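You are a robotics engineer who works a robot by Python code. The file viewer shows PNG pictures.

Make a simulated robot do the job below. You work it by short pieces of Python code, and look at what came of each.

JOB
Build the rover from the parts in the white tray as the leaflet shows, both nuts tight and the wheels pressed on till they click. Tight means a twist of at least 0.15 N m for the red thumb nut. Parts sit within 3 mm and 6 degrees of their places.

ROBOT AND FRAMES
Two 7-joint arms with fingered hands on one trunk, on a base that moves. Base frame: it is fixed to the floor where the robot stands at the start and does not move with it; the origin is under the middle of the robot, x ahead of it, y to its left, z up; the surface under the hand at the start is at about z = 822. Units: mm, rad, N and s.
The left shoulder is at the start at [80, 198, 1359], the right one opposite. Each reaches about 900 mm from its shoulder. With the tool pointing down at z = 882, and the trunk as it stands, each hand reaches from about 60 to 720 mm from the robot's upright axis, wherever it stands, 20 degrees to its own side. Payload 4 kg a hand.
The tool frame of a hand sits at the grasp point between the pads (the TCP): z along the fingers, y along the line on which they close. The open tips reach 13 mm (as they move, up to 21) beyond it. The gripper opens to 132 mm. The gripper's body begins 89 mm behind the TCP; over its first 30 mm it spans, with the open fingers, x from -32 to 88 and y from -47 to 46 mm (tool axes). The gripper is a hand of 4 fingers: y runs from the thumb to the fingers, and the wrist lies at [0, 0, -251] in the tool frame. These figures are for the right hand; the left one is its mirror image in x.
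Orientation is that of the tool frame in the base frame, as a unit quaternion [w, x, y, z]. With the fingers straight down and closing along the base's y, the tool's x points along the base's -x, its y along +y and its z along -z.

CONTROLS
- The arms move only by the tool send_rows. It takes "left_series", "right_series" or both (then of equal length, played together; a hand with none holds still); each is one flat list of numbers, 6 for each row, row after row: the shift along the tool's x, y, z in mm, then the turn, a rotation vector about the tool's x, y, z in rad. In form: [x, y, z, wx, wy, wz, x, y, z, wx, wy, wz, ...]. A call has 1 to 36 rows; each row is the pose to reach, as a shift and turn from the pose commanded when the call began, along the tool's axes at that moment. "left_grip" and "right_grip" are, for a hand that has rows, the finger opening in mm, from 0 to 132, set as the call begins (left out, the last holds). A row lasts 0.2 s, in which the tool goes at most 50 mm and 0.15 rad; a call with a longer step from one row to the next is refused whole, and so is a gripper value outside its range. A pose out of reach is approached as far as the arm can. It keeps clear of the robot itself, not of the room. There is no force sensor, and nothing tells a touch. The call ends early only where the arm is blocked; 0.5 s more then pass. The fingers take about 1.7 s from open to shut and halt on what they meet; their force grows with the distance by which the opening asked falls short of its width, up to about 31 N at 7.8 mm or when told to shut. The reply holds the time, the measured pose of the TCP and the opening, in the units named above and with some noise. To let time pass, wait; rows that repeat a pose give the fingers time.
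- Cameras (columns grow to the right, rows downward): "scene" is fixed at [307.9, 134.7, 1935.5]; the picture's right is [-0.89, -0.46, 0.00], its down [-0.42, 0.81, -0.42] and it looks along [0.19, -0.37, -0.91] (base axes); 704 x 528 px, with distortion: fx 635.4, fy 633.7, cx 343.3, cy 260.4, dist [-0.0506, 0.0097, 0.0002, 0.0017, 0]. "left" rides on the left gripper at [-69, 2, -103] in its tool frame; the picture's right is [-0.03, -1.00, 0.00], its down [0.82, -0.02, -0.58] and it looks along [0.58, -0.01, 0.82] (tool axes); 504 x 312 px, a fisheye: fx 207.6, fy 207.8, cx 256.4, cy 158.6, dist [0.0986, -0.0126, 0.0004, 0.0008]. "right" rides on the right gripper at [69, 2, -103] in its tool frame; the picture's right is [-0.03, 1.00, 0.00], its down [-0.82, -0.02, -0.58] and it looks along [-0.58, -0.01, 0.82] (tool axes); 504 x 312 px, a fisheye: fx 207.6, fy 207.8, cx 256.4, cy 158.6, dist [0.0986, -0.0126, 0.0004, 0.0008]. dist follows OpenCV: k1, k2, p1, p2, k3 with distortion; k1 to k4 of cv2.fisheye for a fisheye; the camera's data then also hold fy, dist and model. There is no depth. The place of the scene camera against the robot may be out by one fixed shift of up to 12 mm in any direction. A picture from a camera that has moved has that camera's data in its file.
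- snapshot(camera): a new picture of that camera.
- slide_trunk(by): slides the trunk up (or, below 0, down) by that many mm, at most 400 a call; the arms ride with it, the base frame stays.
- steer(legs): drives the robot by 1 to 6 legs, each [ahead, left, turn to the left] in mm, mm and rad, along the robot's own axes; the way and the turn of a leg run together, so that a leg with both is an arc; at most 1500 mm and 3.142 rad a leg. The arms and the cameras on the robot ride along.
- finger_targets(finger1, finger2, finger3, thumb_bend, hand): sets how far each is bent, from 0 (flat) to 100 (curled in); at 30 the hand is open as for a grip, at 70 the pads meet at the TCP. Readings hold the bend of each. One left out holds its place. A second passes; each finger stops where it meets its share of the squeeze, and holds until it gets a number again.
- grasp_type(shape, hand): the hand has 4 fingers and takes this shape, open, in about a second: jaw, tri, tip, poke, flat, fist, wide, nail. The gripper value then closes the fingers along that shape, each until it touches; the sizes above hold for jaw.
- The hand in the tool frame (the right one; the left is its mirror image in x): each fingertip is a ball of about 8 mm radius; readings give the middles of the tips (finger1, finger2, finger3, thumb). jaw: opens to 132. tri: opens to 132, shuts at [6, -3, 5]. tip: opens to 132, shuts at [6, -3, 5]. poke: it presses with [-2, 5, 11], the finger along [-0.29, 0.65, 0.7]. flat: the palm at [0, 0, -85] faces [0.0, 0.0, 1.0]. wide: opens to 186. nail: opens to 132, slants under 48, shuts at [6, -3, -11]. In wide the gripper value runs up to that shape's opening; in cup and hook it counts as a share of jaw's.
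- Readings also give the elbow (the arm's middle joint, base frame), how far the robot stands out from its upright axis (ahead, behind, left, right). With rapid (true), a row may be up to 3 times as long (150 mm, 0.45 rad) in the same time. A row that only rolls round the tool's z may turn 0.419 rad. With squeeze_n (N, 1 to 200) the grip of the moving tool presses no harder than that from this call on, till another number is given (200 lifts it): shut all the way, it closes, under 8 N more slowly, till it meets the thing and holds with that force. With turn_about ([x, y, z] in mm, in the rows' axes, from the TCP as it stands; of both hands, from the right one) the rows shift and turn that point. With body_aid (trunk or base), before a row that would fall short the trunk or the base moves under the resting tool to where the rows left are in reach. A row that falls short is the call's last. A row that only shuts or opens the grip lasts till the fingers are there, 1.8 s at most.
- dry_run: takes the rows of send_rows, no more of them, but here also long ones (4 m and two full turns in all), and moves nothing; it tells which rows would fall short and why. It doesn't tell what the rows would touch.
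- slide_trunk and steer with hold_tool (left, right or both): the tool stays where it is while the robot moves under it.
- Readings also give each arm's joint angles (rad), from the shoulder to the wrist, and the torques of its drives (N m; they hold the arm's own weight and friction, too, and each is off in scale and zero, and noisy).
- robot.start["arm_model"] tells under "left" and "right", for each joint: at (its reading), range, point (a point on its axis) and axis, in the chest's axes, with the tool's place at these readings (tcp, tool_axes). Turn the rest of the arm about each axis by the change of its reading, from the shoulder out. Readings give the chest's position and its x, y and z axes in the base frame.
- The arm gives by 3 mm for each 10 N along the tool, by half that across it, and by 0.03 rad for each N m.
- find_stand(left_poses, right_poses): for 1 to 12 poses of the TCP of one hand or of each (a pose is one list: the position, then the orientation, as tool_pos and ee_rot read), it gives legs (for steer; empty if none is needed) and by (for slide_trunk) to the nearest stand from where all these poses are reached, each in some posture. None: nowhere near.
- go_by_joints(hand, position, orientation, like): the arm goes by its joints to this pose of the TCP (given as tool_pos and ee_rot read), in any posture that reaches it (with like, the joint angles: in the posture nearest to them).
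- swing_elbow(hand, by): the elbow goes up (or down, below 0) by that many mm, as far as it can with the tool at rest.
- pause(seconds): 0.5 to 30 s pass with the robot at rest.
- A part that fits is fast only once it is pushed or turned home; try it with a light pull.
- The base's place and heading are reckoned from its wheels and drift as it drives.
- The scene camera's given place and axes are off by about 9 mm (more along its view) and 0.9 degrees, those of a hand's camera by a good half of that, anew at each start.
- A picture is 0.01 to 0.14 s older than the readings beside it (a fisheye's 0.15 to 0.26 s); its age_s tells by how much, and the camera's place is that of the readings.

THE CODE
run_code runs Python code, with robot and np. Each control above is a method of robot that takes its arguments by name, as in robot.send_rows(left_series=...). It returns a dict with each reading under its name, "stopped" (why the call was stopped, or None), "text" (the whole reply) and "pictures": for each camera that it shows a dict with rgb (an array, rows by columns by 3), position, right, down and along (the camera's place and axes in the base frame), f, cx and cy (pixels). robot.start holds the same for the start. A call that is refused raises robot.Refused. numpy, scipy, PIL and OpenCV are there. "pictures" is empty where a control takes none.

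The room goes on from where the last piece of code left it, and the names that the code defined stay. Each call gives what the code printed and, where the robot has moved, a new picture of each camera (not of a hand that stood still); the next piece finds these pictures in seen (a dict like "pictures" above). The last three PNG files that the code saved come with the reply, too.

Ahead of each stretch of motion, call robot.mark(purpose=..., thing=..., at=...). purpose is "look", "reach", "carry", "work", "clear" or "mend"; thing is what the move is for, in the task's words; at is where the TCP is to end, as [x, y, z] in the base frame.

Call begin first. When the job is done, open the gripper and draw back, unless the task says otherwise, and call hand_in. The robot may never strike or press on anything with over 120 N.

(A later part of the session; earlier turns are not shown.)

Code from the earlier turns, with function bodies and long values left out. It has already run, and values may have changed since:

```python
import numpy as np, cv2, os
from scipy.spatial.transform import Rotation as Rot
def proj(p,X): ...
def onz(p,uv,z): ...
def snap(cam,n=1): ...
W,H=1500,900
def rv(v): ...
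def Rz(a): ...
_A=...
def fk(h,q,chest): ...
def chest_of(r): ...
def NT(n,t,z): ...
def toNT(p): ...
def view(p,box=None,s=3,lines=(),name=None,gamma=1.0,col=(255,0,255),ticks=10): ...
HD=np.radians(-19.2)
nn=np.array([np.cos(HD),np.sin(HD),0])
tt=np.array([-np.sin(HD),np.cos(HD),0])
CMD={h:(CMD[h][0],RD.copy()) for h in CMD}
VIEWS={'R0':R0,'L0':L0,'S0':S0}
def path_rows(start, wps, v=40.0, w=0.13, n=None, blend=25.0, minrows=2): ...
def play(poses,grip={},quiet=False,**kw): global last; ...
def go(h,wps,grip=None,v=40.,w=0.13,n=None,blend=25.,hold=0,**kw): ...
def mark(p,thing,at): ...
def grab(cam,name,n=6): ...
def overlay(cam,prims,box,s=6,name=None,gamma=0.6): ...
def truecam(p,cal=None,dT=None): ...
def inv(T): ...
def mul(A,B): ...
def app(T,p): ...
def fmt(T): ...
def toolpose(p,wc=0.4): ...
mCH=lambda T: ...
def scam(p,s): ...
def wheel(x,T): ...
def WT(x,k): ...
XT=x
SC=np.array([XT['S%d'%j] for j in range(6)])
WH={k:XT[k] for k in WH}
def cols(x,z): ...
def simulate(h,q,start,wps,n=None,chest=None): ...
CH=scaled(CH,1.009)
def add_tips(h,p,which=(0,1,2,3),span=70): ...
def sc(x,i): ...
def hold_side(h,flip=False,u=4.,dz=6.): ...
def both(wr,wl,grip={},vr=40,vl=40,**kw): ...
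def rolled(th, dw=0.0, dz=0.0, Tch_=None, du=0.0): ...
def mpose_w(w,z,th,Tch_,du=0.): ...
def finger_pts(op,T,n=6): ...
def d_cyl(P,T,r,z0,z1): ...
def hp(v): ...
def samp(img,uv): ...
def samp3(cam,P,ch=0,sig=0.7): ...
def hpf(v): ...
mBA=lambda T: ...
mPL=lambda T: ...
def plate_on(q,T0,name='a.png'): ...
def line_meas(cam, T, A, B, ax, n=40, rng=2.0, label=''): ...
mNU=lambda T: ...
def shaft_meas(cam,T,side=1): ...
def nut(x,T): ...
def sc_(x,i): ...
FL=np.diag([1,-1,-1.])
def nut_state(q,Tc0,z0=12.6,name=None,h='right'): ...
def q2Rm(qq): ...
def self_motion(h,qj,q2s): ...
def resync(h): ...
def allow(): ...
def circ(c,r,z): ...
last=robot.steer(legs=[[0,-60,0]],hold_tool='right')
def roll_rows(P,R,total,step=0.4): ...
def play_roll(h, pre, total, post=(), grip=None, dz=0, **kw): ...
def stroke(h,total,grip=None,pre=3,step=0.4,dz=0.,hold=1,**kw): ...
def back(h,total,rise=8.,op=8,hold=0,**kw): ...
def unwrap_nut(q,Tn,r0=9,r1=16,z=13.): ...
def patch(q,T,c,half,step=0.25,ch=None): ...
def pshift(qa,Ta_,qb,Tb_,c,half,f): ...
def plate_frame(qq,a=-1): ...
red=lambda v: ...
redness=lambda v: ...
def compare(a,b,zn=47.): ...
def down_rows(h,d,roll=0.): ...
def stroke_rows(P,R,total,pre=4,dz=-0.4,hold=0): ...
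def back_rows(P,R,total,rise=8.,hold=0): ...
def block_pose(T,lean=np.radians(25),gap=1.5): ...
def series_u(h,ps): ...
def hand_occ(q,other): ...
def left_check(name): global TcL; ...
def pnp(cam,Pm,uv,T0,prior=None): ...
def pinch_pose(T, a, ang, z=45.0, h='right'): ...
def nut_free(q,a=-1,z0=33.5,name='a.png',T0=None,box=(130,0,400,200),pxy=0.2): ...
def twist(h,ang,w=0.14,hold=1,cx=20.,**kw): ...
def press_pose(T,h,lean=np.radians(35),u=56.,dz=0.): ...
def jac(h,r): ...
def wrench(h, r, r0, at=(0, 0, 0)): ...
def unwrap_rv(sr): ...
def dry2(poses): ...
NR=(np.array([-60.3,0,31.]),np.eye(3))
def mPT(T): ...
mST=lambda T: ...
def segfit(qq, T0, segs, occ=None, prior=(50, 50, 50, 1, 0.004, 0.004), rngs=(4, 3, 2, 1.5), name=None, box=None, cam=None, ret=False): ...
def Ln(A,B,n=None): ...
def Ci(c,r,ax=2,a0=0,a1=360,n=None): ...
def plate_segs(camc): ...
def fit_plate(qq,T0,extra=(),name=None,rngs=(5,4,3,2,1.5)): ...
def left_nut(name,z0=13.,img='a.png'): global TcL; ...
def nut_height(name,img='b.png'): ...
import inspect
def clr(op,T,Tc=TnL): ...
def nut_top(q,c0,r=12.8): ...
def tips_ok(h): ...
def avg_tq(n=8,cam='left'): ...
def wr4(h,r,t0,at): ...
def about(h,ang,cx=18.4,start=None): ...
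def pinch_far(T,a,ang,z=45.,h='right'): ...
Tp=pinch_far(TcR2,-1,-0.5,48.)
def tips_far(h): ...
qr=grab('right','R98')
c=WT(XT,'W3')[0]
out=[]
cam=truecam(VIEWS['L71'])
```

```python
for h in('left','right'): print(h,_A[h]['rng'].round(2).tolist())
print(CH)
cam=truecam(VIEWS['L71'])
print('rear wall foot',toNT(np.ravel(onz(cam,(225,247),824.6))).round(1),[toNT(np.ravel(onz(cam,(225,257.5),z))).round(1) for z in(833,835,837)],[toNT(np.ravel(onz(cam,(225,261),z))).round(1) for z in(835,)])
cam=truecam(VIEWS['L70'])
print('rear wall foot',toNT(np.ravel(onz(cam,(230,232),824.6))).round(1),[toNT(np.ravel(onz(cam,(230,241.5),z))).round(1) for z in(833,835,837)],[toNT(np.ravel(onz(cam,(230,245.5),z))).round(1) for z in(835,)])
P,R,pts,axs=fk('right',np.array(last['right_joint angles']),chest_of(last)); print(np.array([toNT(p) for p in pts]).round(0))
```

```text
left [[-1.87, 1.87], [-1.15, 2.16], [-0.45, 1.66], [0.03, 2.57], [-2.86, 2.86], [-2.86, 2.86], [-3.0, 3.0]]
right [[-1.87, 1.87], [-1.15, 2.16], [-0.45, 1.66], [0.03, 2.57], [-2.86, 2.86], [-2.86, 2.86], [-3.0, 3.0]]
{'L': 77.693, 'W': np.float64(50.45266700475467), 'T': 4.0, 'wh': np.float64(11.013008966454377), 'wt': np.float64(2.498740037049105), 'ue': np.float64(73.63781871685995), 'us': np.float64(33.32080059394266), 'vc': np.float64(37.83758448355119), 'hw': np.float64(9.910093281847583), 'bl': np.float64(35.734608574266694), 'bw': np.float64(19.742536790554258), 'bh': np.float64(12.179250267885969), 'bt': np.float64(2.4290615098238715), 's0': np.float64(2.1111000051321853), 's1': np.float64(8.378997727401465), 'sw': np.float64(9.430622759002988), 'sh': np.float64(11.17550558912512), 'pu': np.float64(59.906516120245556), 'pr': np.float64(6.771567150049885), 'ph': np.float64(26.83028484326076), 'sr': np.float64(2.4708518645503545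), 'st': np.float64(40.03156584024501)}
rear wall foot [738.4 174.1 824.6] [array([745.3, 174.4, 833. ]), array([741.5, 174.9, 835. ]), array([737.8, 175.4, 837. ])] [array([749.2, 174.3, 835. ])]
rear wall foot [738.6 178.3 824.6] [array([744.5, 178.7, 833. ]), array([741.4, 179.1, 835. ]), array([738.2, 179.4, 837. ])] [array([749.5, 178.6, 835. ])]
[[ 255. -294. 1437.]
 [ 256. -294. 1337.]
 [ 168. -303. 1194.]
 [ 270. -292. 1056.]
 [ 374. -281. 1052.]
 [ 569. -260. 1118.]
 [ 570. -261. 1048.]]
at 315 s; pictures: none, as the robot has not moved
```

```python
ZZ=np.array([0,0,1.]); AL=np.radians(26)
def wheel_hand(c,a,phi,al=AL):
    # c wheel centre, a wheel axis (toward the bore), phi: camera rolled from straight up toward the robot
    a=a/np.linalg.norm(a); side=np.cross(ZZ,a); cdir=ZZ*np.cos(phi)+side*np.sin(phi)
    R=cols(a*np.sin(al)+cdir*np.cos(al),a*np.cos(al)-cdir*np.sin(al)); return (c-R@[0,0,5.],R)
print(toNT(np.cross(ZZ,tt)))
HOLD=(np.array([0,0,31.]),cols([1,0,0],[0,0,-1]))   # left tool in chassis frame
def rover_at(n,t,z,yaw): return (NT(n,t,z),Rz(HD+yaw))     # yaw: u axis from n
def slot(T,a,b,gap=0.): return app(T,np.array([a*62.3,b*(65.8+gap),15.])),-b*T[1][:,1]
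print(HD, 1.13-HD)
ch0=chest_of(last); qL0=np.array(last['left_joint angles']); qR0=np.array(last['right_joint angles'])
def test(dt,dn,dz,rv_nt,beta,verbose=False):
    ch=(ch0[0]+tt*dt+nn*dn+ZZ*dz,ch0[1]); sh=tt*dt+nn*dn+ZZ*dz
    out=[]
    # left
    st=(CMD['left'][0]+sh+ZZ*60,CMD['left'][1]); q=qL0
    TA=rover_at(*rv_nt,-beta); TB=rover_at(*rv_nt,-beta+np.pi); Tm=rover_at(*rv_nt,-beta+np.pi/2)
    qs,w1,m1=simulate('left',q,st,[mul(TA,HOLD)],chest=ch); qa=qs[-1]
    qs,w2,m2=simulate('left',qa,mul(TA,HOLD),[mul(Tm,HOLD),mul(TB,HOLD)],chest=ch); qb=qs[-1]
    print('dt',dt,'dn',dn,'dz',dz,rv_nt,'beta %.2f'%beta); print('  L',qa.round(2),qb.round(2),'err %.1f'%max(w1,w2),'margin',np.minimum(m1,m2).round(2))
    st=(CMD['right'][0]+sh+ZZ*60,CMD['right'][1]); q=qR0
    mid=(st[0]+tt*60+ZZ*30,cols(nn,-ZZ))
    for i,(k,a_,phi) in enumerate([('W4',1,70),('W3',-1,100),('W2',1,70),('W1',-1,100)]):
        c=WT(XT,k)[0]; pk=wheel_hand(c,tt,0); up=(pk[0]+ZZ*50,pk[1]); pre=(pk[0]-pk[1][:,2]*50,pk[1])
        qs,w1,m1=simulate('right',q,st,([mid] if i==0 else [])+[pre,pk],chest=ch); qp=qs[-1]
        c,ax=slot(TA,a_,-1); pr=wheel_hand(c,ax,np.radians(phi)); so=(pr[0]-ax*50,pr[1])
        qs2,w2,m2=simulate('right',qp,pk,[up,so,pr,so],chest=ch); q=qs2[-1]; st=so
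        el=toNT(fk('right',qp,ch)[2][3])-toNT(ch[0]); el2=toNT(fk('right',q,ch)[2][3])-toNT(ch[0])
        print('  R',k,qp.round(2),q.round(2),'err %.1f'%max(w1,w2),'margin %.2f'%np.minimum(m1,m2).min(),np.minimum(m1,m2).argmin(),'elbow',el.round(0),el2.round(0))
for args in[(300,0,0,(560,400,900),0.),(300,0,-100,(560,400,900),0.3),(350,-50,-80,(550,420,900),0.3)]: test(*args)
```

```text
[-1. -0.  0.]
-0.33510321638291124 1.4651032163829112
dt 300 dn 0 dz 0 (560, 400, 900) beta 0.00
  L [ 0.   -0.74  1.31  1.42  1.1  -2.64 -0.46] [ 0.   -0.87  1.51  1.26  0.95 -2.46  2.53] err 0.0 margin [1.32 0.27 0.1  0.66 1.76 0.22 0.47]
  R W4 [ 0.17  0.4  -0.24  2.32  2.86 -2.86 -3.  ] [-0.75 -0.27 -0.29  2.25 -2.78  0.34 -3.  ] err 383.2 margin 0.00 3 elbow [ 201. -221. -315.] [  -2. -269. -323.]
  R W3 [ 0.    0.27 -0.29  2.13 -2.72  2.05 -3.  ] [-0.95 -0.36 -0.44  1.95 -2.86 -0.62 -3.  ] err 180.0 margin 0.00 4 elbow [ 152. -199. -330.] [ -15. -324. -300.]
  R W2 [-0.13  0.2  -0.1   1.73 -2.66  1.81 -3.  ] [-0.68 -0.27 -0.1   2.18 -2.86  0.53 -3.  ] err 149.9 margin 0.00 4 elbow [ 160. -188. -328.] [  19. -243. -331.]
  R W1 [-0.26  0.24 -0.1   1.63 -2.62  1.65 -3.  ] [-0.83 -1.14  1.66  0.09 -2.86 -1.26 -2.83] err 114.0 margin 0.00 1 elbow [ 172. -173. -324.] [  49. -227. -198.]
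dt 300 dn 0 dz -100 (560, 400, 900) beta 0.30
  L [ 0.   -0.93  1.66  1.32  1.32 -2.86 -0.55] [ 0.   -0.93  1.66  1.32  1.32 -2.86  2.59] err 42.2 margin [1.32 0.22 0.   0.66 1.54 0.   0.41]
  R W4 [ 0.18  0.53 -0.28  2.5   2.86 -2.86 -3.  ] [-0.68 -0.31 -0.44  2.49 -2.86  0.37 -3.  ] err 343.7 margin 0.00 3 elbow [ 235. -228. -298.] [ -33. -284. -308.]
  R W3 [ 0.04  0.39 -0.34  2.22 -2.76  2.24 -3.  ] [-0.93 -0.48 -0.44  2.34 -2.86 -0.32 -3.  ] err 127.7 margin 0.00 3 elbow [ 184. -203. -321.] [ -39. -350. -279.]
  R W2 [-0.1   0.24 -0.04  1.96 -2.74  2.07 -3.  ] [-0.68 -0.31 -0.44  2.49 -2.86  0.37 -3.  ] err 99.7 margin 0.00 4 elbow [ 184. -188. -320.] [ -33. -284. -308.]
  R W1 [-0.24  0.3  -0.08  1.8  -2.7   1.86 -3.  ] [-0.93 -0.48 -0.44  2.34 -2.86 -0.32 -3.  ] err 91.6 margin 0.00 4 elbow [ 193. -170. -316.] [ -39. -350. -279.]
dt 350 dn -50 dz -80 (550, 420, 900) beta 0.30
  L [-0.08 -0.69  1.66  1.02  1.28 -2.85 -0.5 ] [-0.08 -0.69  1.66  1.02  1.28 -2.85  2.64] err 30.5 margin [1.32 0.46 0.   0.66 1.58 0.02 0.36]
  R W4 [ 0.25  0.56 -0.26  2.34  2.86 -2.86 -3.  ] [-0.58 -0.43 -0.04  2.26 -2.86  0.44 -3.  ] err 369.1 margin 0.00 1 elbow [ 243. -243. -292.] [ -19. -259. -319.]
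  R W3 [ 0.14  0.31 -0.04  2.01 -2.75  2.27 -3.  ] [-0.84 -0.46 -0.44  2.26 -2.86 -0.38 -3.  ] err 166.2 margin 0.00 4 elbow [ 205. -217. -312.] [ -47. -334. -284.]
  R W2 [ 0.01  0.27  0.02  1.85 -2.73  2.13 -3.  ] [-0.58 -0.46  0.02  2.23 -2.86  0.44 -3.  ] err 129.4 margin 0.00 4 elbow [ 205. -201. -311.] [ -19. -260. -318.]
  R W1 [-0.11  0.3   0.02  1.74 -2.71  1.98 -3.  ] [-0.84 -1.15  0.96  1.41 -2.86 -0.57 -3.  ] err 104.4 margin 0.00 1 elbow [ 211. -184. -308.] [ -24. -309. -240.]
at 315 s; pictures: none, as the robot has not moved
```

```python
def test(dt,dn,dz,rv_nt,beta,phis=(70,100),left=True):
    sh=tt*dt+nn*dn+ZZ*dz; ch=(ch0[0]+sh,ch0[1])
    st=(CMD['left'][0]+sh*[1,1,0]+ZZ*60,CMD['left'][1]); q=qL0
    TA=rover_at(*rv_nt,-beta); TB=rover_at(*rv_nt,-beta+np.pi); Tm=rover_at(*rv_nt,-beta+np.pi/2)
    print('dt',dt,'dn',dn,'dz',dz,rv_nt,'beta %.2f'%beta)
    if left:
        qs,w1,m1=simulate('left',q,st,[mul(TA,HOLD)],chest=ch); qa=qs[-1]
        qs,w2,m2=simulate('left',qa,mul(TA,HOLD),[mul(Tm,HOLD),mul(TB,HOLD)],chest=ch); qb=qs[-1]
        print('  L',qa.round(2),qb.round(2),'err %.1f'%max(w1,w2),'margin',np.minimum(m1,m2).round(2))
    st=(CMD['right'][0]+sh*[1,1,0]+ZZ*60,CMD['right'][1]); q=qR0
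    mid=(st[0]+tt*30+ZZ*30,cols(-nn,-ZZ)); mid2=(st[0]+tt*60+ZZ*30,cols(tt,-ZZ))
    for i,(k,a_,phi) in enumerate([('W4',1,phis[0]),('W3',-1,phis[1]),('W2',1,phis[0]),('W1',-1,phis[1])]):
        c=WT(XT,k)[0]; pk=wheel_hand(c,tt,0); up=(pk[0]+ZZ*50,pk[1]); pre=(pk[0]-pk[1][:,2]*50,pk[1])
        qs,w1,m1=simulate('right',q,st,([mid,mid2] if i==0 else [])+[pre,pk],chest=ch); qp=qs[-1]
        c,ax=slot(TA,a_,-1); pr=wheel_hand(c,ax,np.radians(phi)); so=(pr[0]-ax*50,pr[1])
        qs2,w2,m2=simulate('right',qp,pk,[up,so,pr,so],chest=ch); q=qs2[-1]; st=so
        el=toNT(fk('right',qp,ch)[2][3])-toNT(ch[0]); el2=toNT(fk('right',q,ch)[2][3])-toNT(ch[0])
        print('  R',k,qp.round(2),q.round(2),'err %.1f'%max(w1,w2),'margin %.2f'%np.minimum(m1,m2).min(),np.minimum(m1,m2).argmin(),'elbow',el.round(0),el2.round(0))
for args in[(300,0,0,(560,400,900),0.),(200,0,0,(560,330,880),0.3),(200,-50,0,(540,330,880),0.5),(120,0,0,(540,300,880),0.3)]: test(*args)
```

```text
dt 300 dn 0 dz 0 (560, 400, 900) beta 0.00
  L [ 0.   -0.74  1.31  1.42  1.1  -2.64 -0.46] [ 0.   -0.87  1.51  1.26  0.95 -2.46  2.53] err 0.0 margin [1.32 0.27 0.1  0.66 1.76 0.22 0.47]
  R W4 [ 0.19  0.03  0.72  0.59  1.75 -2.01  0.38] [-0.19 -0.51  0.58  1.38  1.77 -1.12 -0.99] err 0.0 margin 0.10 2 elbow [ 220. -227. -265.] [  42. -204. -312.]
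  R W3 [ 0.05  0.03  0.64  0.72  1.71 -1.87  0.41] [-0.35 -0.62  0.18  1.66  2.26 -1.02 -1.99] err 0.0 margin 0.47 1 elbow [ 212. -206. -277.] [ -52. -244. -304.]
  R W2 [-0.09  0.11  0.41  0.93  1.66 -1.74  0.46] [-0.19 -0.36  0.28  1.58  1.74 -1.12 -0.92] err 0.0 margin 0.53 1 elbow [ 209. -187. -294.] [  39. -205. -327.]
  R W1 [-0.22  0.17  0.34  0.93  1.6  -1.57  0.45] [-0.35 -0.54  0.03  1.75  2.25 -1.01 -1.97] err 0.0 margin 0.48 2 elbow [ 215. -167. -294.] [ -54. -245. -308.]
dt 200 dn 0 dz 0 (560, 330, 880) beta 0.30
  L [ 0.1  -0.67  1.18  1.47  1.06 -2.6  -0.9 ] [ 0.1  -0.86  1.49  1.23  0.88 -2.35  2.05] err 0.0 margin [1.32 0.28 0.1  0.66 1.8  0.26 0.95]
  R W4 [-0.04  0.01  0.69  0.68  1.67 -1.75  0.38] [-0.59 -0.52  0.18  1.73  1.69 -0.29 -1.27] err 0.0 margin 0.10 2 elbow [ 212. -193. -274.] [ -10. -255. -317.]
  R W3 [-0.18  0.09  0.5   0.82  1.62 -1.61  0.42] [-1.33 -0.43 -0.09  1.72  0.69  0.78 -1.17] err 0.4 margin 0.25 2 elbow [ 213. -174. -286.] [  46. -317. -316.]
  R W2 [-0.31  0.35  0.    1.11  1.56 -1.49  0.48] [-0.59 -0.38 -0.07  1.88  1.62 -0.29 -1.19] err 0.0 margin 0.25 2 elbow [ 220. -153. -302.] [ -12. -256. -322.]
  R W1 [-0.43  0.39  0.12  0.9   1.51 -1.32  0.41] [-1.33 -0.41 -0.12  1.73 -2.05 -0.77  2.37] err 0.0 margin 0.25 2 elbow [ 237. -125. -284.] [  46. -317. -316.]
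dt 200 dn -50 dz 0 (540, 330, 880) beta 0.50
  L [ 0.09 -0.55  1.16  1.36  1.06 -2.6  -1.1 ] [ 0.09 -0.74  1.5   1.08  0.86 -2.33  1.85] err 0.0 margin [1.32 0.41 0.1  0.66 1.8  0.26 1.16]
  R W4 [-0.04  0.3   0.48  0.52  1.66 -1.71  0.3 ] [-0.83 -0.91  0.98  1.16  0.71  0.3  -0.5 ] err 0.0 margin 0.10 2 elbow [ 269. -192. -253.] [  18. -260. -268.]
  R W3 [-0.16  0.4   0.25  0.7   1.62 -1.6   0.34] [-1.5  -0.3  -0.05  1.6  -1.62 -1.11  2.18] err 0.0 margin 0.24 1 elbow [ 268. -168. -266.] [  70. -273. -330.]
  R W2 [-0.28  0.46  0.32  0.5   1.6  -1.42  0.25] [-0.83 -1.    1.2   0.97  0.53  0.36 -0.35] err 0.0 margin 0.15 1 elbow [ 285. -139. -244.] [  26. -253. -248.]
  R W1 [-0.39  0.66  0.1   0.45  1.59 -1.28  0.18] [-1.5  -0.33 -0.01  1.58 -1.62 -1.11  2.18] err 0.0 margin 0.15 1 elbow [ 303. -106. -229.] [  70. -272. -329.]
dt 120 dn 0 dz 0 (540, 300, 880) beta 0.30
  L [ 0.28 -0.69  1.14  1.54  1.09 -2.63 -1.05] [ 0.28 -0.9   1.47  1.29  0.88 -2.36  1.88] err 0.0 margin [1.32 0.24 0.1  0.66 1.77 0.23 1.12]
  R W4 [-0.23  0.07  0.61  0.69  1.6  -1.54  0.37] [-0.85 -0.45  0.15  1.72  0.93 -0.   -0.61] err 0.0 margin 0.10 2 elbow [ 219. -166. -274.] [  18. -263. -322.]
  R W3 [-0.35  0.23  0.36  0.82  1.55 -1.41  0.4 ] [-1.5  -0.31 -0.09  1.64 -1.82 -0.9   2.22] err 0.0 margin 0.29 2 elbow [ 227. -143. -283.] [  69. -281. -329.]
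  R W2 [-0.47  0.3   0.68  0.22 -2.21  1.18  2.65] [-0.84 -0.46  0.17  1.7  -1.8   0.    2.11] err 0.0 margin 0.06 2 elbow [ 263. -104. -223.] [  18. -263. -322.]
  R W1 [-0.58  0.56  0.37  0.23 -2.12  1.06  2.67] [-1.5  -0.85  1.22  0.58 -1.97 -1.09  2.61] err 0.0 margin 0.04 6 elbow [ 283.  -66. -213.] [  73. -231. -254.]
at 315 s; pictures: none, as the robot has not moved
```

```python
sc=robot.snapshot(camera='scene')['pictures']['scene']; 
def ring(n,t,r,z): a=np.linspace(0,2*np.pi,60); return np.array([NT(n+r*np.cos(x),t+r*np.sin(x),z) for x in a])
def rect(n0,n1,t0,t1,z): 
    c=[(n0,t0),(n1,t0),(n1,t1),(n0,t1),(n0,t0)]; return np.array([NT(*(np.array(c[i])*(1-s)+np.array(c[i+1])*s),z) for i in range(4) for s in np.linspace(0,1,12)])
L=[ring(178,260,300,0),(ring(178,-100,275,0),(0,255,0)),(rect(496,684,390,550,821),(255,0,0))]
s2=scam(snap('scene',1),SC); view(s2,None,1.8,lines=L,name='a.png',ticks=50)
def vis(cam,Ls):
    o=[]
    for l in Ls:
        c=None
        if isinstance(l,tuple): l,c=l
        d=(l-np.array(cam['position'])); ok=(d@np.array(cam['along']))/np.linalg.norm(d,axis=1)>0.1
        if ok.sum()>1: o.append((l[ok],c or (255,0,255)))
    return o
for k,nm in(('L87','b.png'),('L42','c.png')):
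    cam=truecam(VIEWS[k]); view(cam,None,2.6,lines=vis(cam,L),name=nm,ticks=50,gamma=0.7)
```

```text
at 315 s; pictures: a.png, b.png, c.png
```

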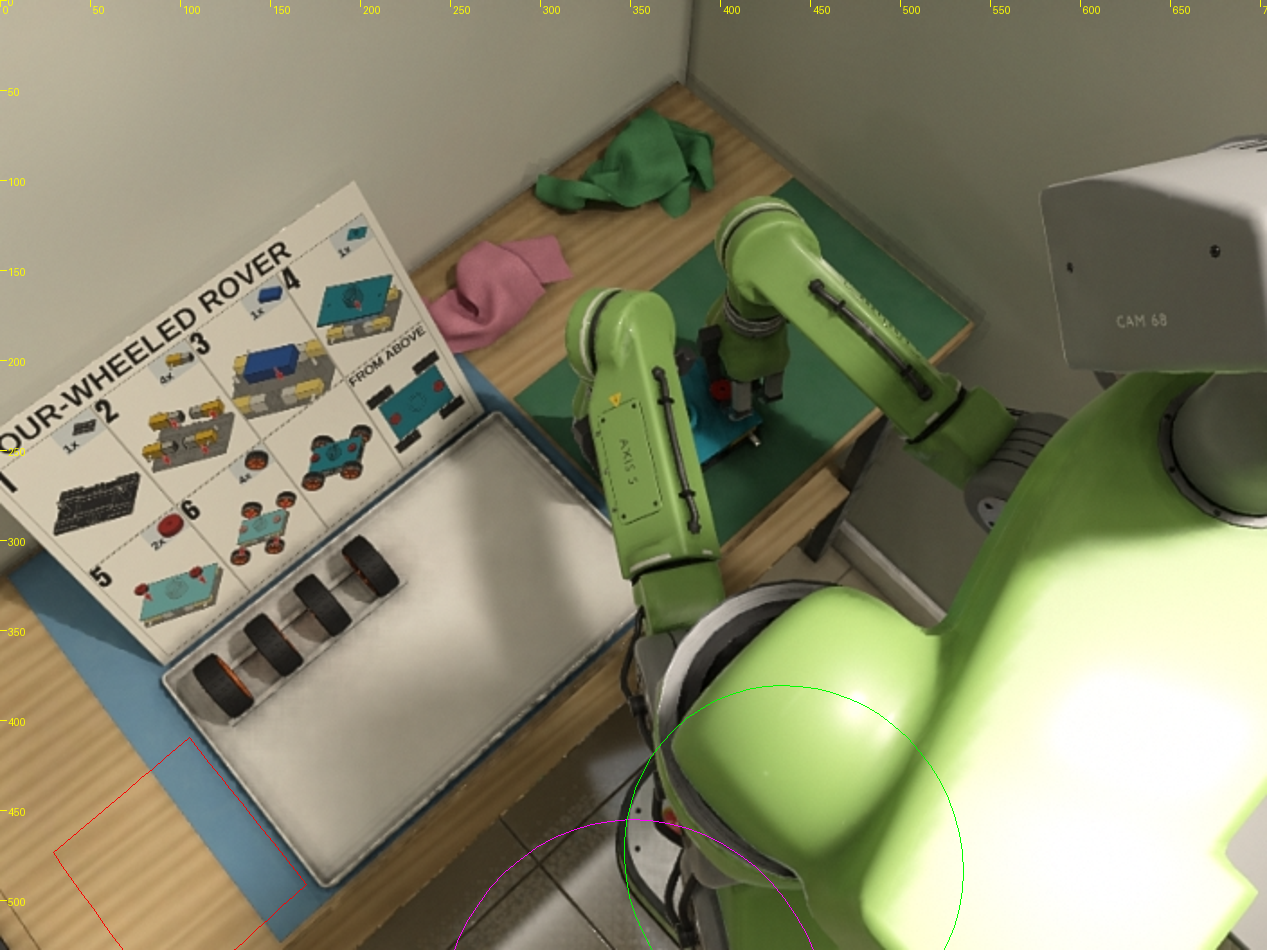

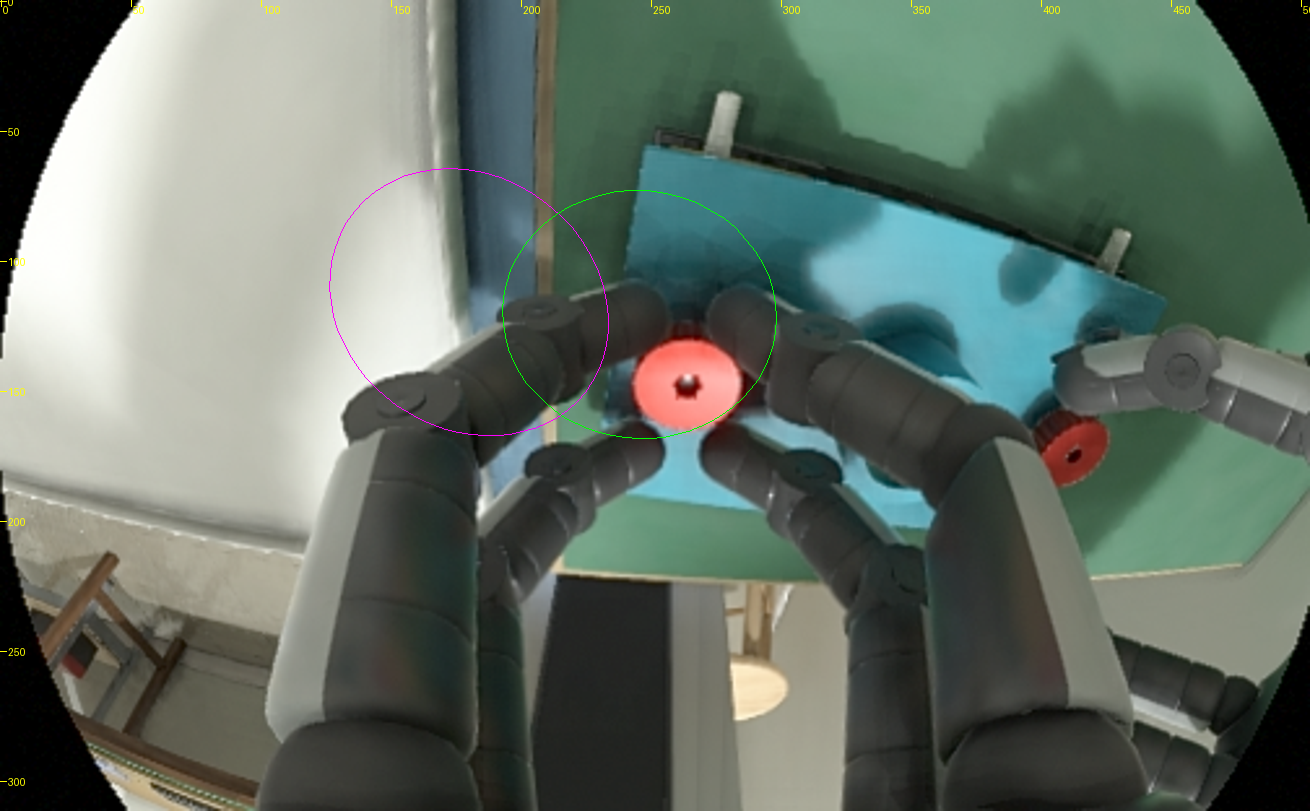

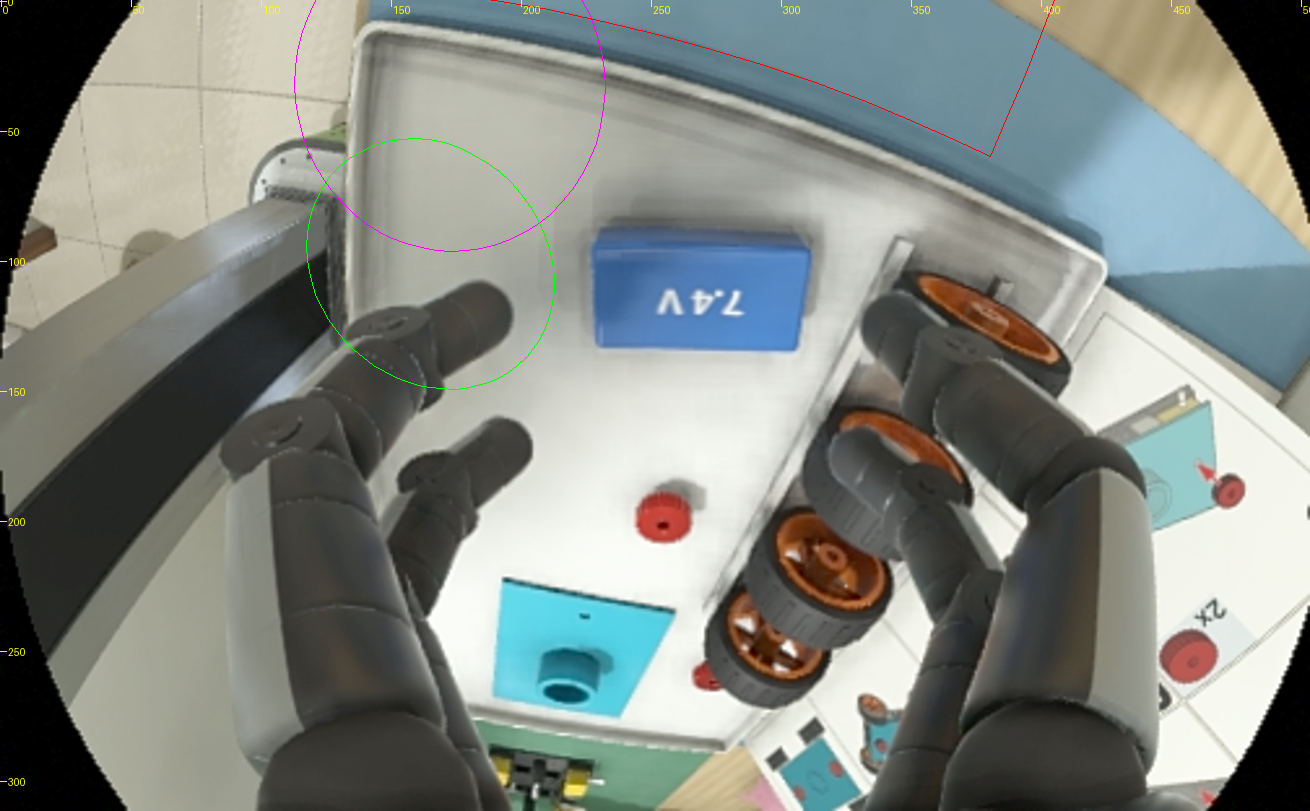

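```python
TcW=(np.array([492.9,-367.9,820.1]),Rz(1.137))
PR,RR=CMD['right']; aside=(NT(590,-325,955),cols(-nn,-ZZ))
PL_,RL=CMD['left']; G=mul(TcW,HOLD); print(Rot.from_matrix(RL.T@G[1]).as_rotvec(),toNT(G[0]))
above=(G[0]+ZZ*22,G[1])
psR=path_rows((PR+ZZ*22,RR),[(PR+ZZ*45-tt*15,RR@rv([0,0,0.15])),aside],v=22,w=0.14,blend=15)
psL=[(PL_,RL)]*3+path_rows((PL_,RL),[(PL_+ZZ*14,RL),above],v=10,w=0.1,blend=8)
print(len(psR),len(psL))
# opening ramps about 78 mm/s
for i,T in enumerate(psL): 
    op=min(118,18+78*0.2*max(0,i-0.5)); print(i,round(op),toNT(T[0]).round(0),round(float(clr(op,T,TcW)),1),end=' | ')
qs,w_,m_=simulate('right',last['right_joint angles'],CMD['right'],[(PR+ZZ*45-tt*15,RR@rv([0,0,0.15])),aside],chest=chest_of(last)); print('\n',qs[-1].round(2),w_)
N=max(len(psR)+5,len(psL)+5)
dry2({'right':([(PR,RR)]*5+psR+[psR[-1]]*N)[:N],'left':([(PL_,RL)]*5+psL+[psL[-1]]*N)[:N]});
```

```text
[0.    0.    0.003] [ 586.47315223 -185.33769643  851.1       ]
11 15
0 18 [ 596. -107.  865.] 34.3 | 1 26 [ 596. -107.  865.] 35.3 | 2 41 [ 596. -107.  865.] 38.1 | 3 57 [ 596. -107.  867.] 41.6 | 4 73 [ 596. -107.  874.] 45.7 | 5 88 [ 595. -112.  879.] 47.1 | 6 104 [ 594. -121.  878.] 46.7 | 7 118 [ 593. -130.  877.] 47.0 | 8 118 [ 592. -139.  877.] 43.0 | 9 118 [ 591. -149.  876.] 40.0 | 10 118 [ 590. -158.  875.] 38.2 | 11 118 [ 589. -167.  875.] 37.6 | 12 118 [ 588. -176.  874.] 38.3 | 13 118 [ 587. -183.  873.] 39.6 | 14 118 [ 586. -185.  873.] 40.2 | 
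 [ 0.09 -0.7   1.53  1.14  1.05 -2.58 -0.61] 0.0014324171846052441
every row is in reach
at 315 s; pictures: scene
```

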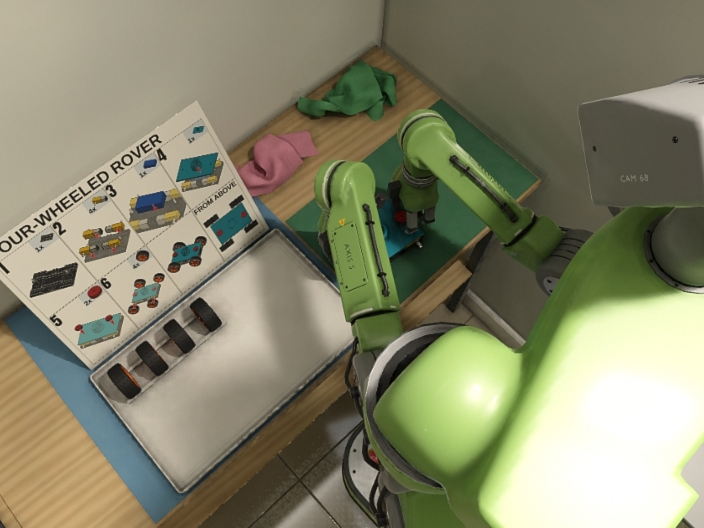

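```python
aside=(NT(650,-322,950),cols(-nn,-ZZ))
mark('clear','right thumb nut',aside[0])
play({'right':[(PR,RR)]*3+[(PR+ZZ*8,RR),(PR+ZZ*22,RR)]},{'right':36},quiet=True)
psR=path_rows(CMD['right'],[(PR+ZZ*45-tt*15,RR@rv([0,0,0.15])),aside],v=22,w=0.14,blend=15)
psL=[(PL_,RL),(PL_+ZZ*2,RL),(PL_+ZZ*10,RL)]+path_rows((PL_+ZZ*10,RL),[(PL_+ZZ*20-tt*3,RL),above],v=11,w=0.1,blend=8)
mark('reach','rover',above[0])
play({'right':psR,'left':psL+[psL[-1]]},{'right':64,'left':118})
ql=grab('left','L100'); T=fit_plate(ql,TcW,mNU(mul(TcW,NR)),name='a.png'); Tt=toolpose(ql)
print('tool in chassis',fmt(mul(inv(T),mul(Tt,(np.zeros(3),FL)))),mul(inv(T),Tt)[0].round(2),last['left_fingertips'],allow())
```

```text
right NT [ 650.9 -321.   949.5] err [ 0.9  1.  -0.5] rot [-0.002  0.002  0.002] open 63.0 q [ 0.06 -0.42  1.44  0.92  0.99 -2.52 -0.64]
left NT [ 587.3 -185.7  873.1] err [ 0.9 -0.3  0. ] rot [0.002 0.001 0.002] open 118.7 q [-0.72 -0.24  1.34  0.58  0.7  -2.06  1.32]
t 320.8 stopped None chest z 1336.3
segfit n 338 rms 0.28 [ 0.4444 -0.6694  1.4711 -0.0107  0.0006  0.0021]
left sees [ 493.73   -367.74    821.57      1.1263    0.        0.    ] [ 587.2 -184.9  821.6]
tool in chassis [-0.4     0.72   51.83    0.0142 -0.0003  0.0026] [-0.4   0.72 51.83] [[-18.0, 67.2, 4.8], [17.6, 67.0, 4.3], [18.0, -67.3, 6.5], [-17.9, -67.0, 5.3]] [('left', [4.538, -1.745]), ('right', [3.665, -2.618])]
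at 321 s; pictures: scene, right, left, a.png
```

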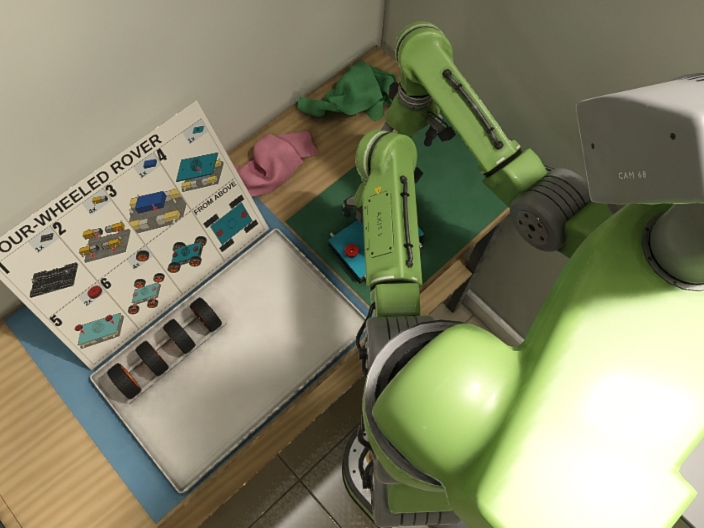

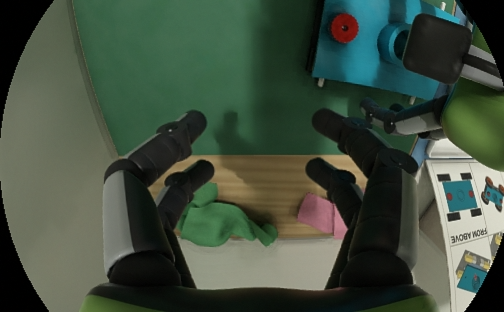

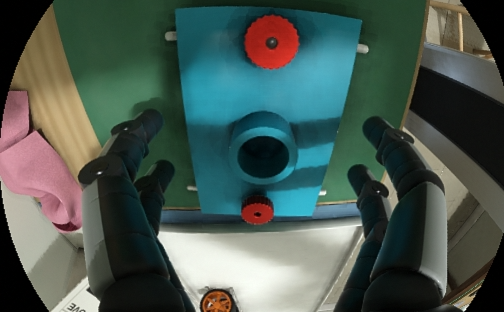

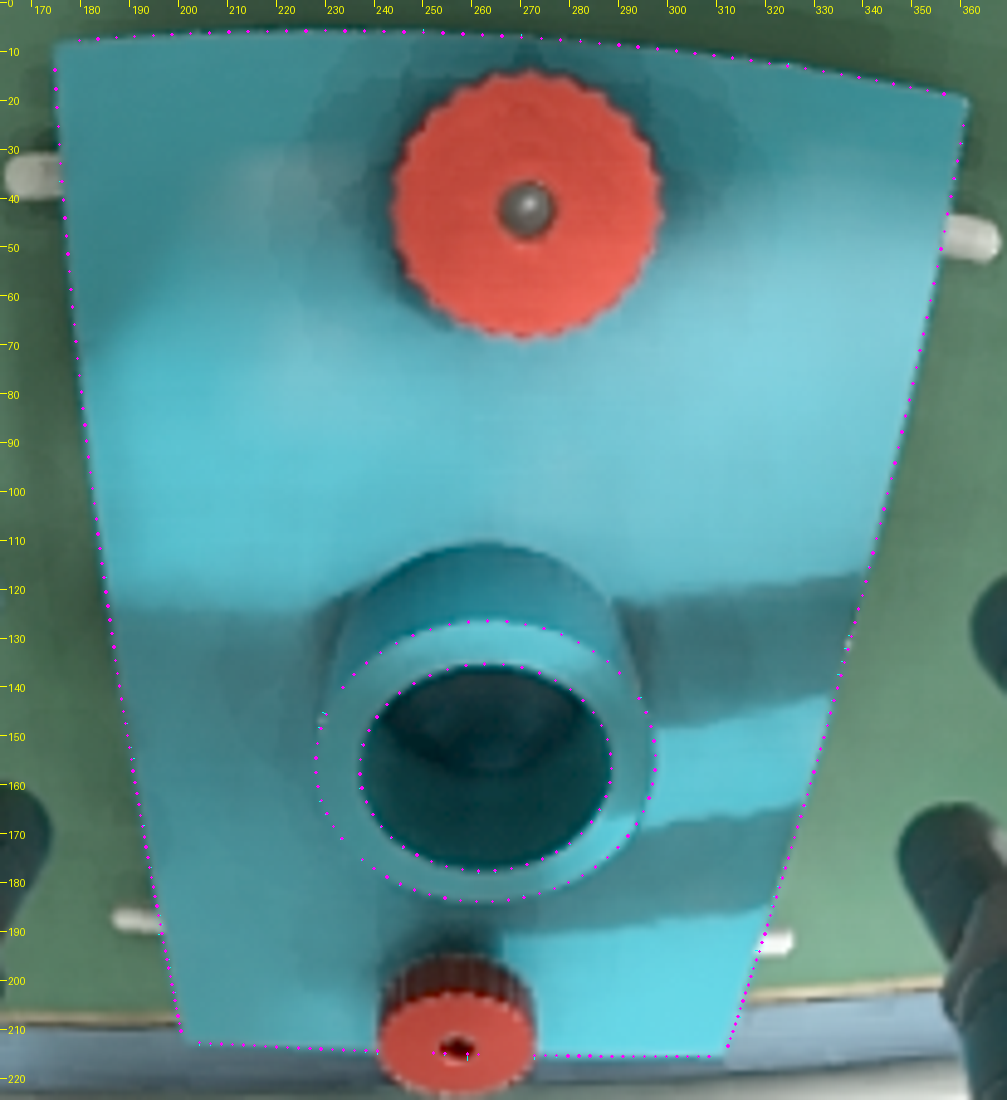

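```python
Gt=mul(T,HOLD); P,R=CMD['left']; Tt=toolpose(ql)
G1=(P+(Gt[0]-Tt[0]),Rz(-0.012)@R); mark('reach','rover',G1[0])
go('left',G1,v=10,n=4,quiet=True)
play({'left':[G1]*6},{'left':0},squeeze_n=200)
ql=grab('left','L101'); T=fit_plate(ql,T,mNU(mul(T,NR)),name='a.png'); Tt=toolpose(ql)
print('tool in chassis',fmt(mul(inv(T),mul(Tt,(np.zeros(3),FL)))),last['left_fingertips'])
```

```text
left NT [ 587.3 -184.   851.1] err [ 0.   1.  -1.2] rot [-0.003  0.001 -0.001] open 85.1 q [-0.72 -0.24  1.28  0.59  0.66 -2.    1.27]
t 324.9 stopped None chest z 1336.3
segfit n 137 rms 0.47 [-0.5112 -2.7742  1.6558  0.0159 -0.0589  0.0319]
left sees [ 494.95   -367.95    823.17      1.1412    0.        0.    ] [ 588.4 -184.7  823.2]
tool in chassis [ 0.67    1.83   28.73   -0.0164  0.0023 -0.    ] [[-17.9, 51.1, 5.1], [17.6, 52.0, 4.9], [18.6, -51.0, 5.8], [-17.9, -51.7, 4.5]]
at 325 s; pictures: scene, left, a.png
```

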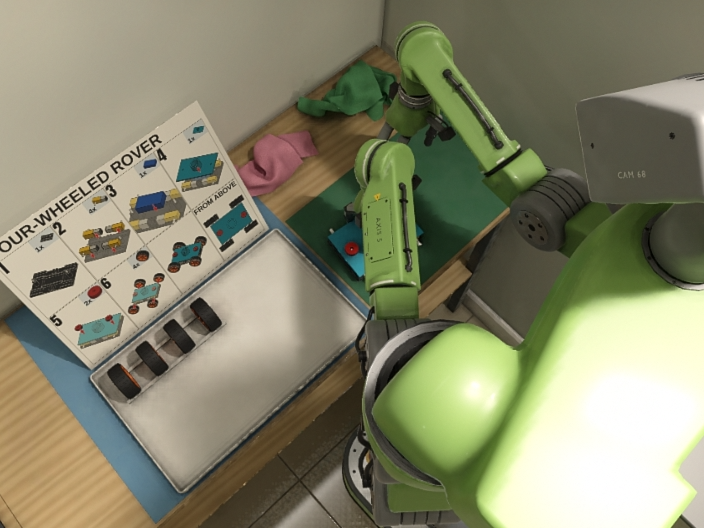

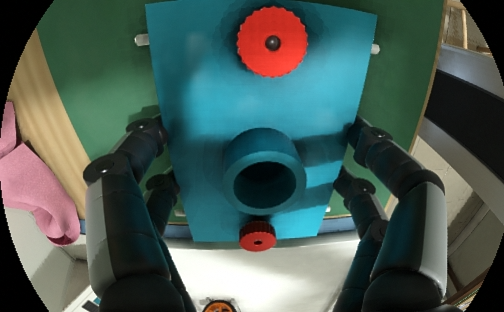

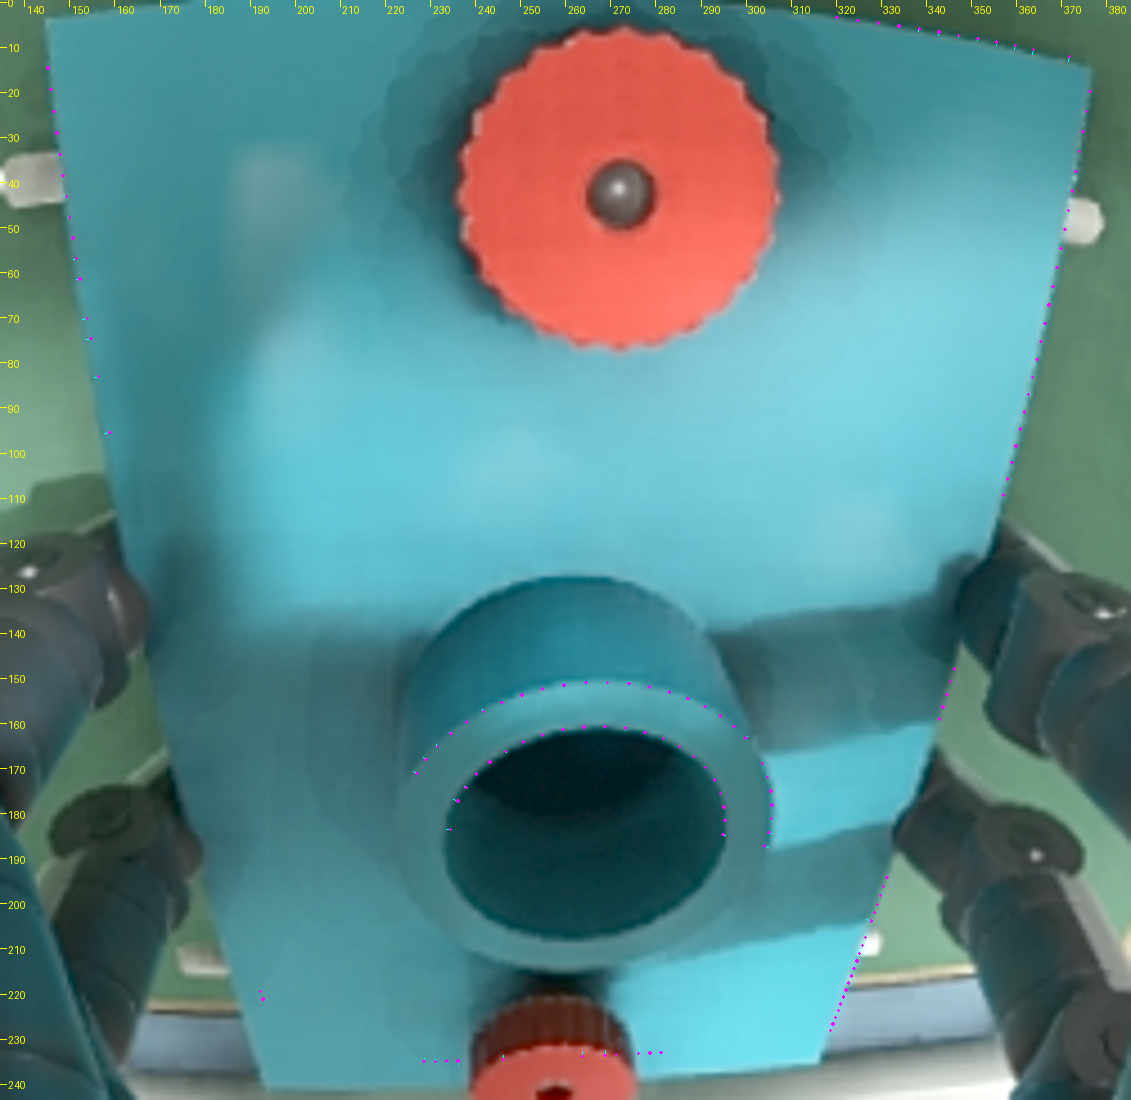

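```python
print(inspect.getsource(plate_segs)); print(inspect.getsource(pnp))
cam=truecam(ql); Tt=toolpose(ql)
L_,W_=77.8,50.1
c_=np.array([[-L_,-W_,30.8],[-L_,W_,30.8],[L_,-W_,30.8],[L_,W_,30.8],[0,0,53.6],[-60,0,44.6]])
print(proj(cam,c_@T[1].T+T[0]).round(1))
Tp=pnp(cam,c_,np.array([[145.3,3.5],[376.5,14],[193.3,241],[316.7,235],[264.5,184],[272,42.5]]),T,(50,50,50,1,1,1))
def rover_fit(q,T0,extra=(),name=None,rngs=(4,3,2,1.5),occ=True,prior=(50,50,50,1,1,1)):
    camc=app(inv(T0),np.array(truecam(q)['position']))
    return segfit(q,T0,plate_segs(camc),None if not occ else list(extra),prior=prior,rngs=rngs,name=name)
Tf=rover_fit(ql,Tp,occ=False,name='a.png')
H=mul(inv(Tt),Tf); print('chassis in tool',H[0].round(2),Rot.from_matrix(FL.T@H[1]).as_rotvec().round(4)); print('tool in chassis',inv(H)[0].round(2)); print('world',toNT(Tf[0]).round(1),Tf[1][:,2].round(3))
print('tips in chassis',np.array([app(inv(H),np.array(t_)) for t_ in last['left_fingertips']]).round(1))
qr=grab('right','R101'); view(qr,(280,0,504,160),5,name='b.png',gamma=0.6)
```

```text
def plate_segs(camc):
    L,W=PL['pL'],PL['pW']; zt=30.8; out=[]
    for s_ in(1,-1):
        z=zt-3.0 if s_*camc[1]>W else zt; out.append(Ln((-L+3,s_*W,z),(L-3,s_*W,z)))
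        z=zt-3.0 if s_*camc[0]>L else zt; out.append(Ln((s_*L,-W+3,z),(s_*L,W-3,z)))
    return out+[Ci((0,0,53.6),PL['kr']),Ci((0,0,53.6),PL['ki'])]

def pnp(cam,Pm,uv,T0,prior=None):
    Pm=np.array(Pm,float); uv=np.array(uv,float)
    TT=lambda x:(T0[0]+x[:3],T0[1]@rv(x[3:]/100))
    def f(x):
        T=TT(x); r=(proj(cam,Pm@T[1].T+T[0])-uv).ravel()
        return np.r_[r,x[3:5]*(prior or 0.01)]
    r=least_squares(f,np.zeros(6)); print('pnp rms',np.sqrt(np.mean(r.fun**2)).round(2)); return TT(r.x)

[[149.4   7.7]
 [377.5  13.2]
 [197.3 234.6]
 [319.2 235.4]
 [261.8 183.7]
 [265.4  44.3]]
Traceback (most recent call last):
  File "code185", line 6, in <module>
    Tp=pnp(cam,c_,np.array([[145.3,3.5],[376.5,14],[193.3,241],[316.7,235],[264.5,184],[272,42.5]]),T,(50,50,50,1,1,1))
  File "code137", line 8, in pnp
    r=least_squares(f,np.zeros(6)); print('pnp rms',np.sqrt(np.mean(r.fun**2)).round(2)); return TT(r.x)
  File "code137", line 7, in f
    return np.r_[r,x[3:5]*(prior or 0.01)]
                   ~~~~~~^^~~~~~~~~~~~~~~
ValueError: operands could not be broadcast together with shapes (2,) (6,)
at 325 s; pictures: none, as the robot has not moved
```

```python
Tp=pnp(cam,c_,np.array([[145.3,3.5],[376.5,14],[193.3,241],[316.7,235],[264.5,184],[272,42.5]]),T)
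def rover_fit(q,T0,extra=None,name=None,rngs=(4,3,2,1.5),prior=(50,50,50,1,1,1)):
    camc=app(inv(T0),np.array(truecam(q)['position']))
    return segfit(q,T0,plate_segs(camc),extra,prior=prior,rngs=rngs,name=name)
Tf=rover_fit(ql,Tp,name='a.png')
H=mul(inv(Tt),Tf); print('chassis in tool',H[0].round(2),Rot.from_matrix(HOLD[1]@H[1]).as_rotvec().round(4)); print('tool in chassis',inv(H)[0].round(2)); print('world',toNT(Tf[0]).round(1),toNT(Tf[1][:,2]).round(3))
print('tips in chassis',np.array([app(inv(H),np.array(t_)) for t_ in last['left_fingertips']]).round(1))
qr=grab('right','R101'); view(qr,(280,0,504,160),5,name='b.png',gamma=0.6)
```

```text
pnp rms 0.6
segfit n 284 rms 0.32 [ 0.1943 -0.162   0.5233 -0.0006  0.0046  0.005 ]
chassis in tool [-0.75  4.77 25.9 ] [-0.0773 -0.0089 -0.0027]
tool in chassis [ 0.97  2.76 26.18]
world [ 591.3 -185.2  826. ] [-0.077  0.002  0.997]
tips in chassis [[-16.9 -47.8  17.3]
 [ 18.7 -48.7  17.1]
 [ 19.4  54.1  24.2]
 [-17.1  54.6  25.8]]
at 325 s; pictures: a.png, b.png
```

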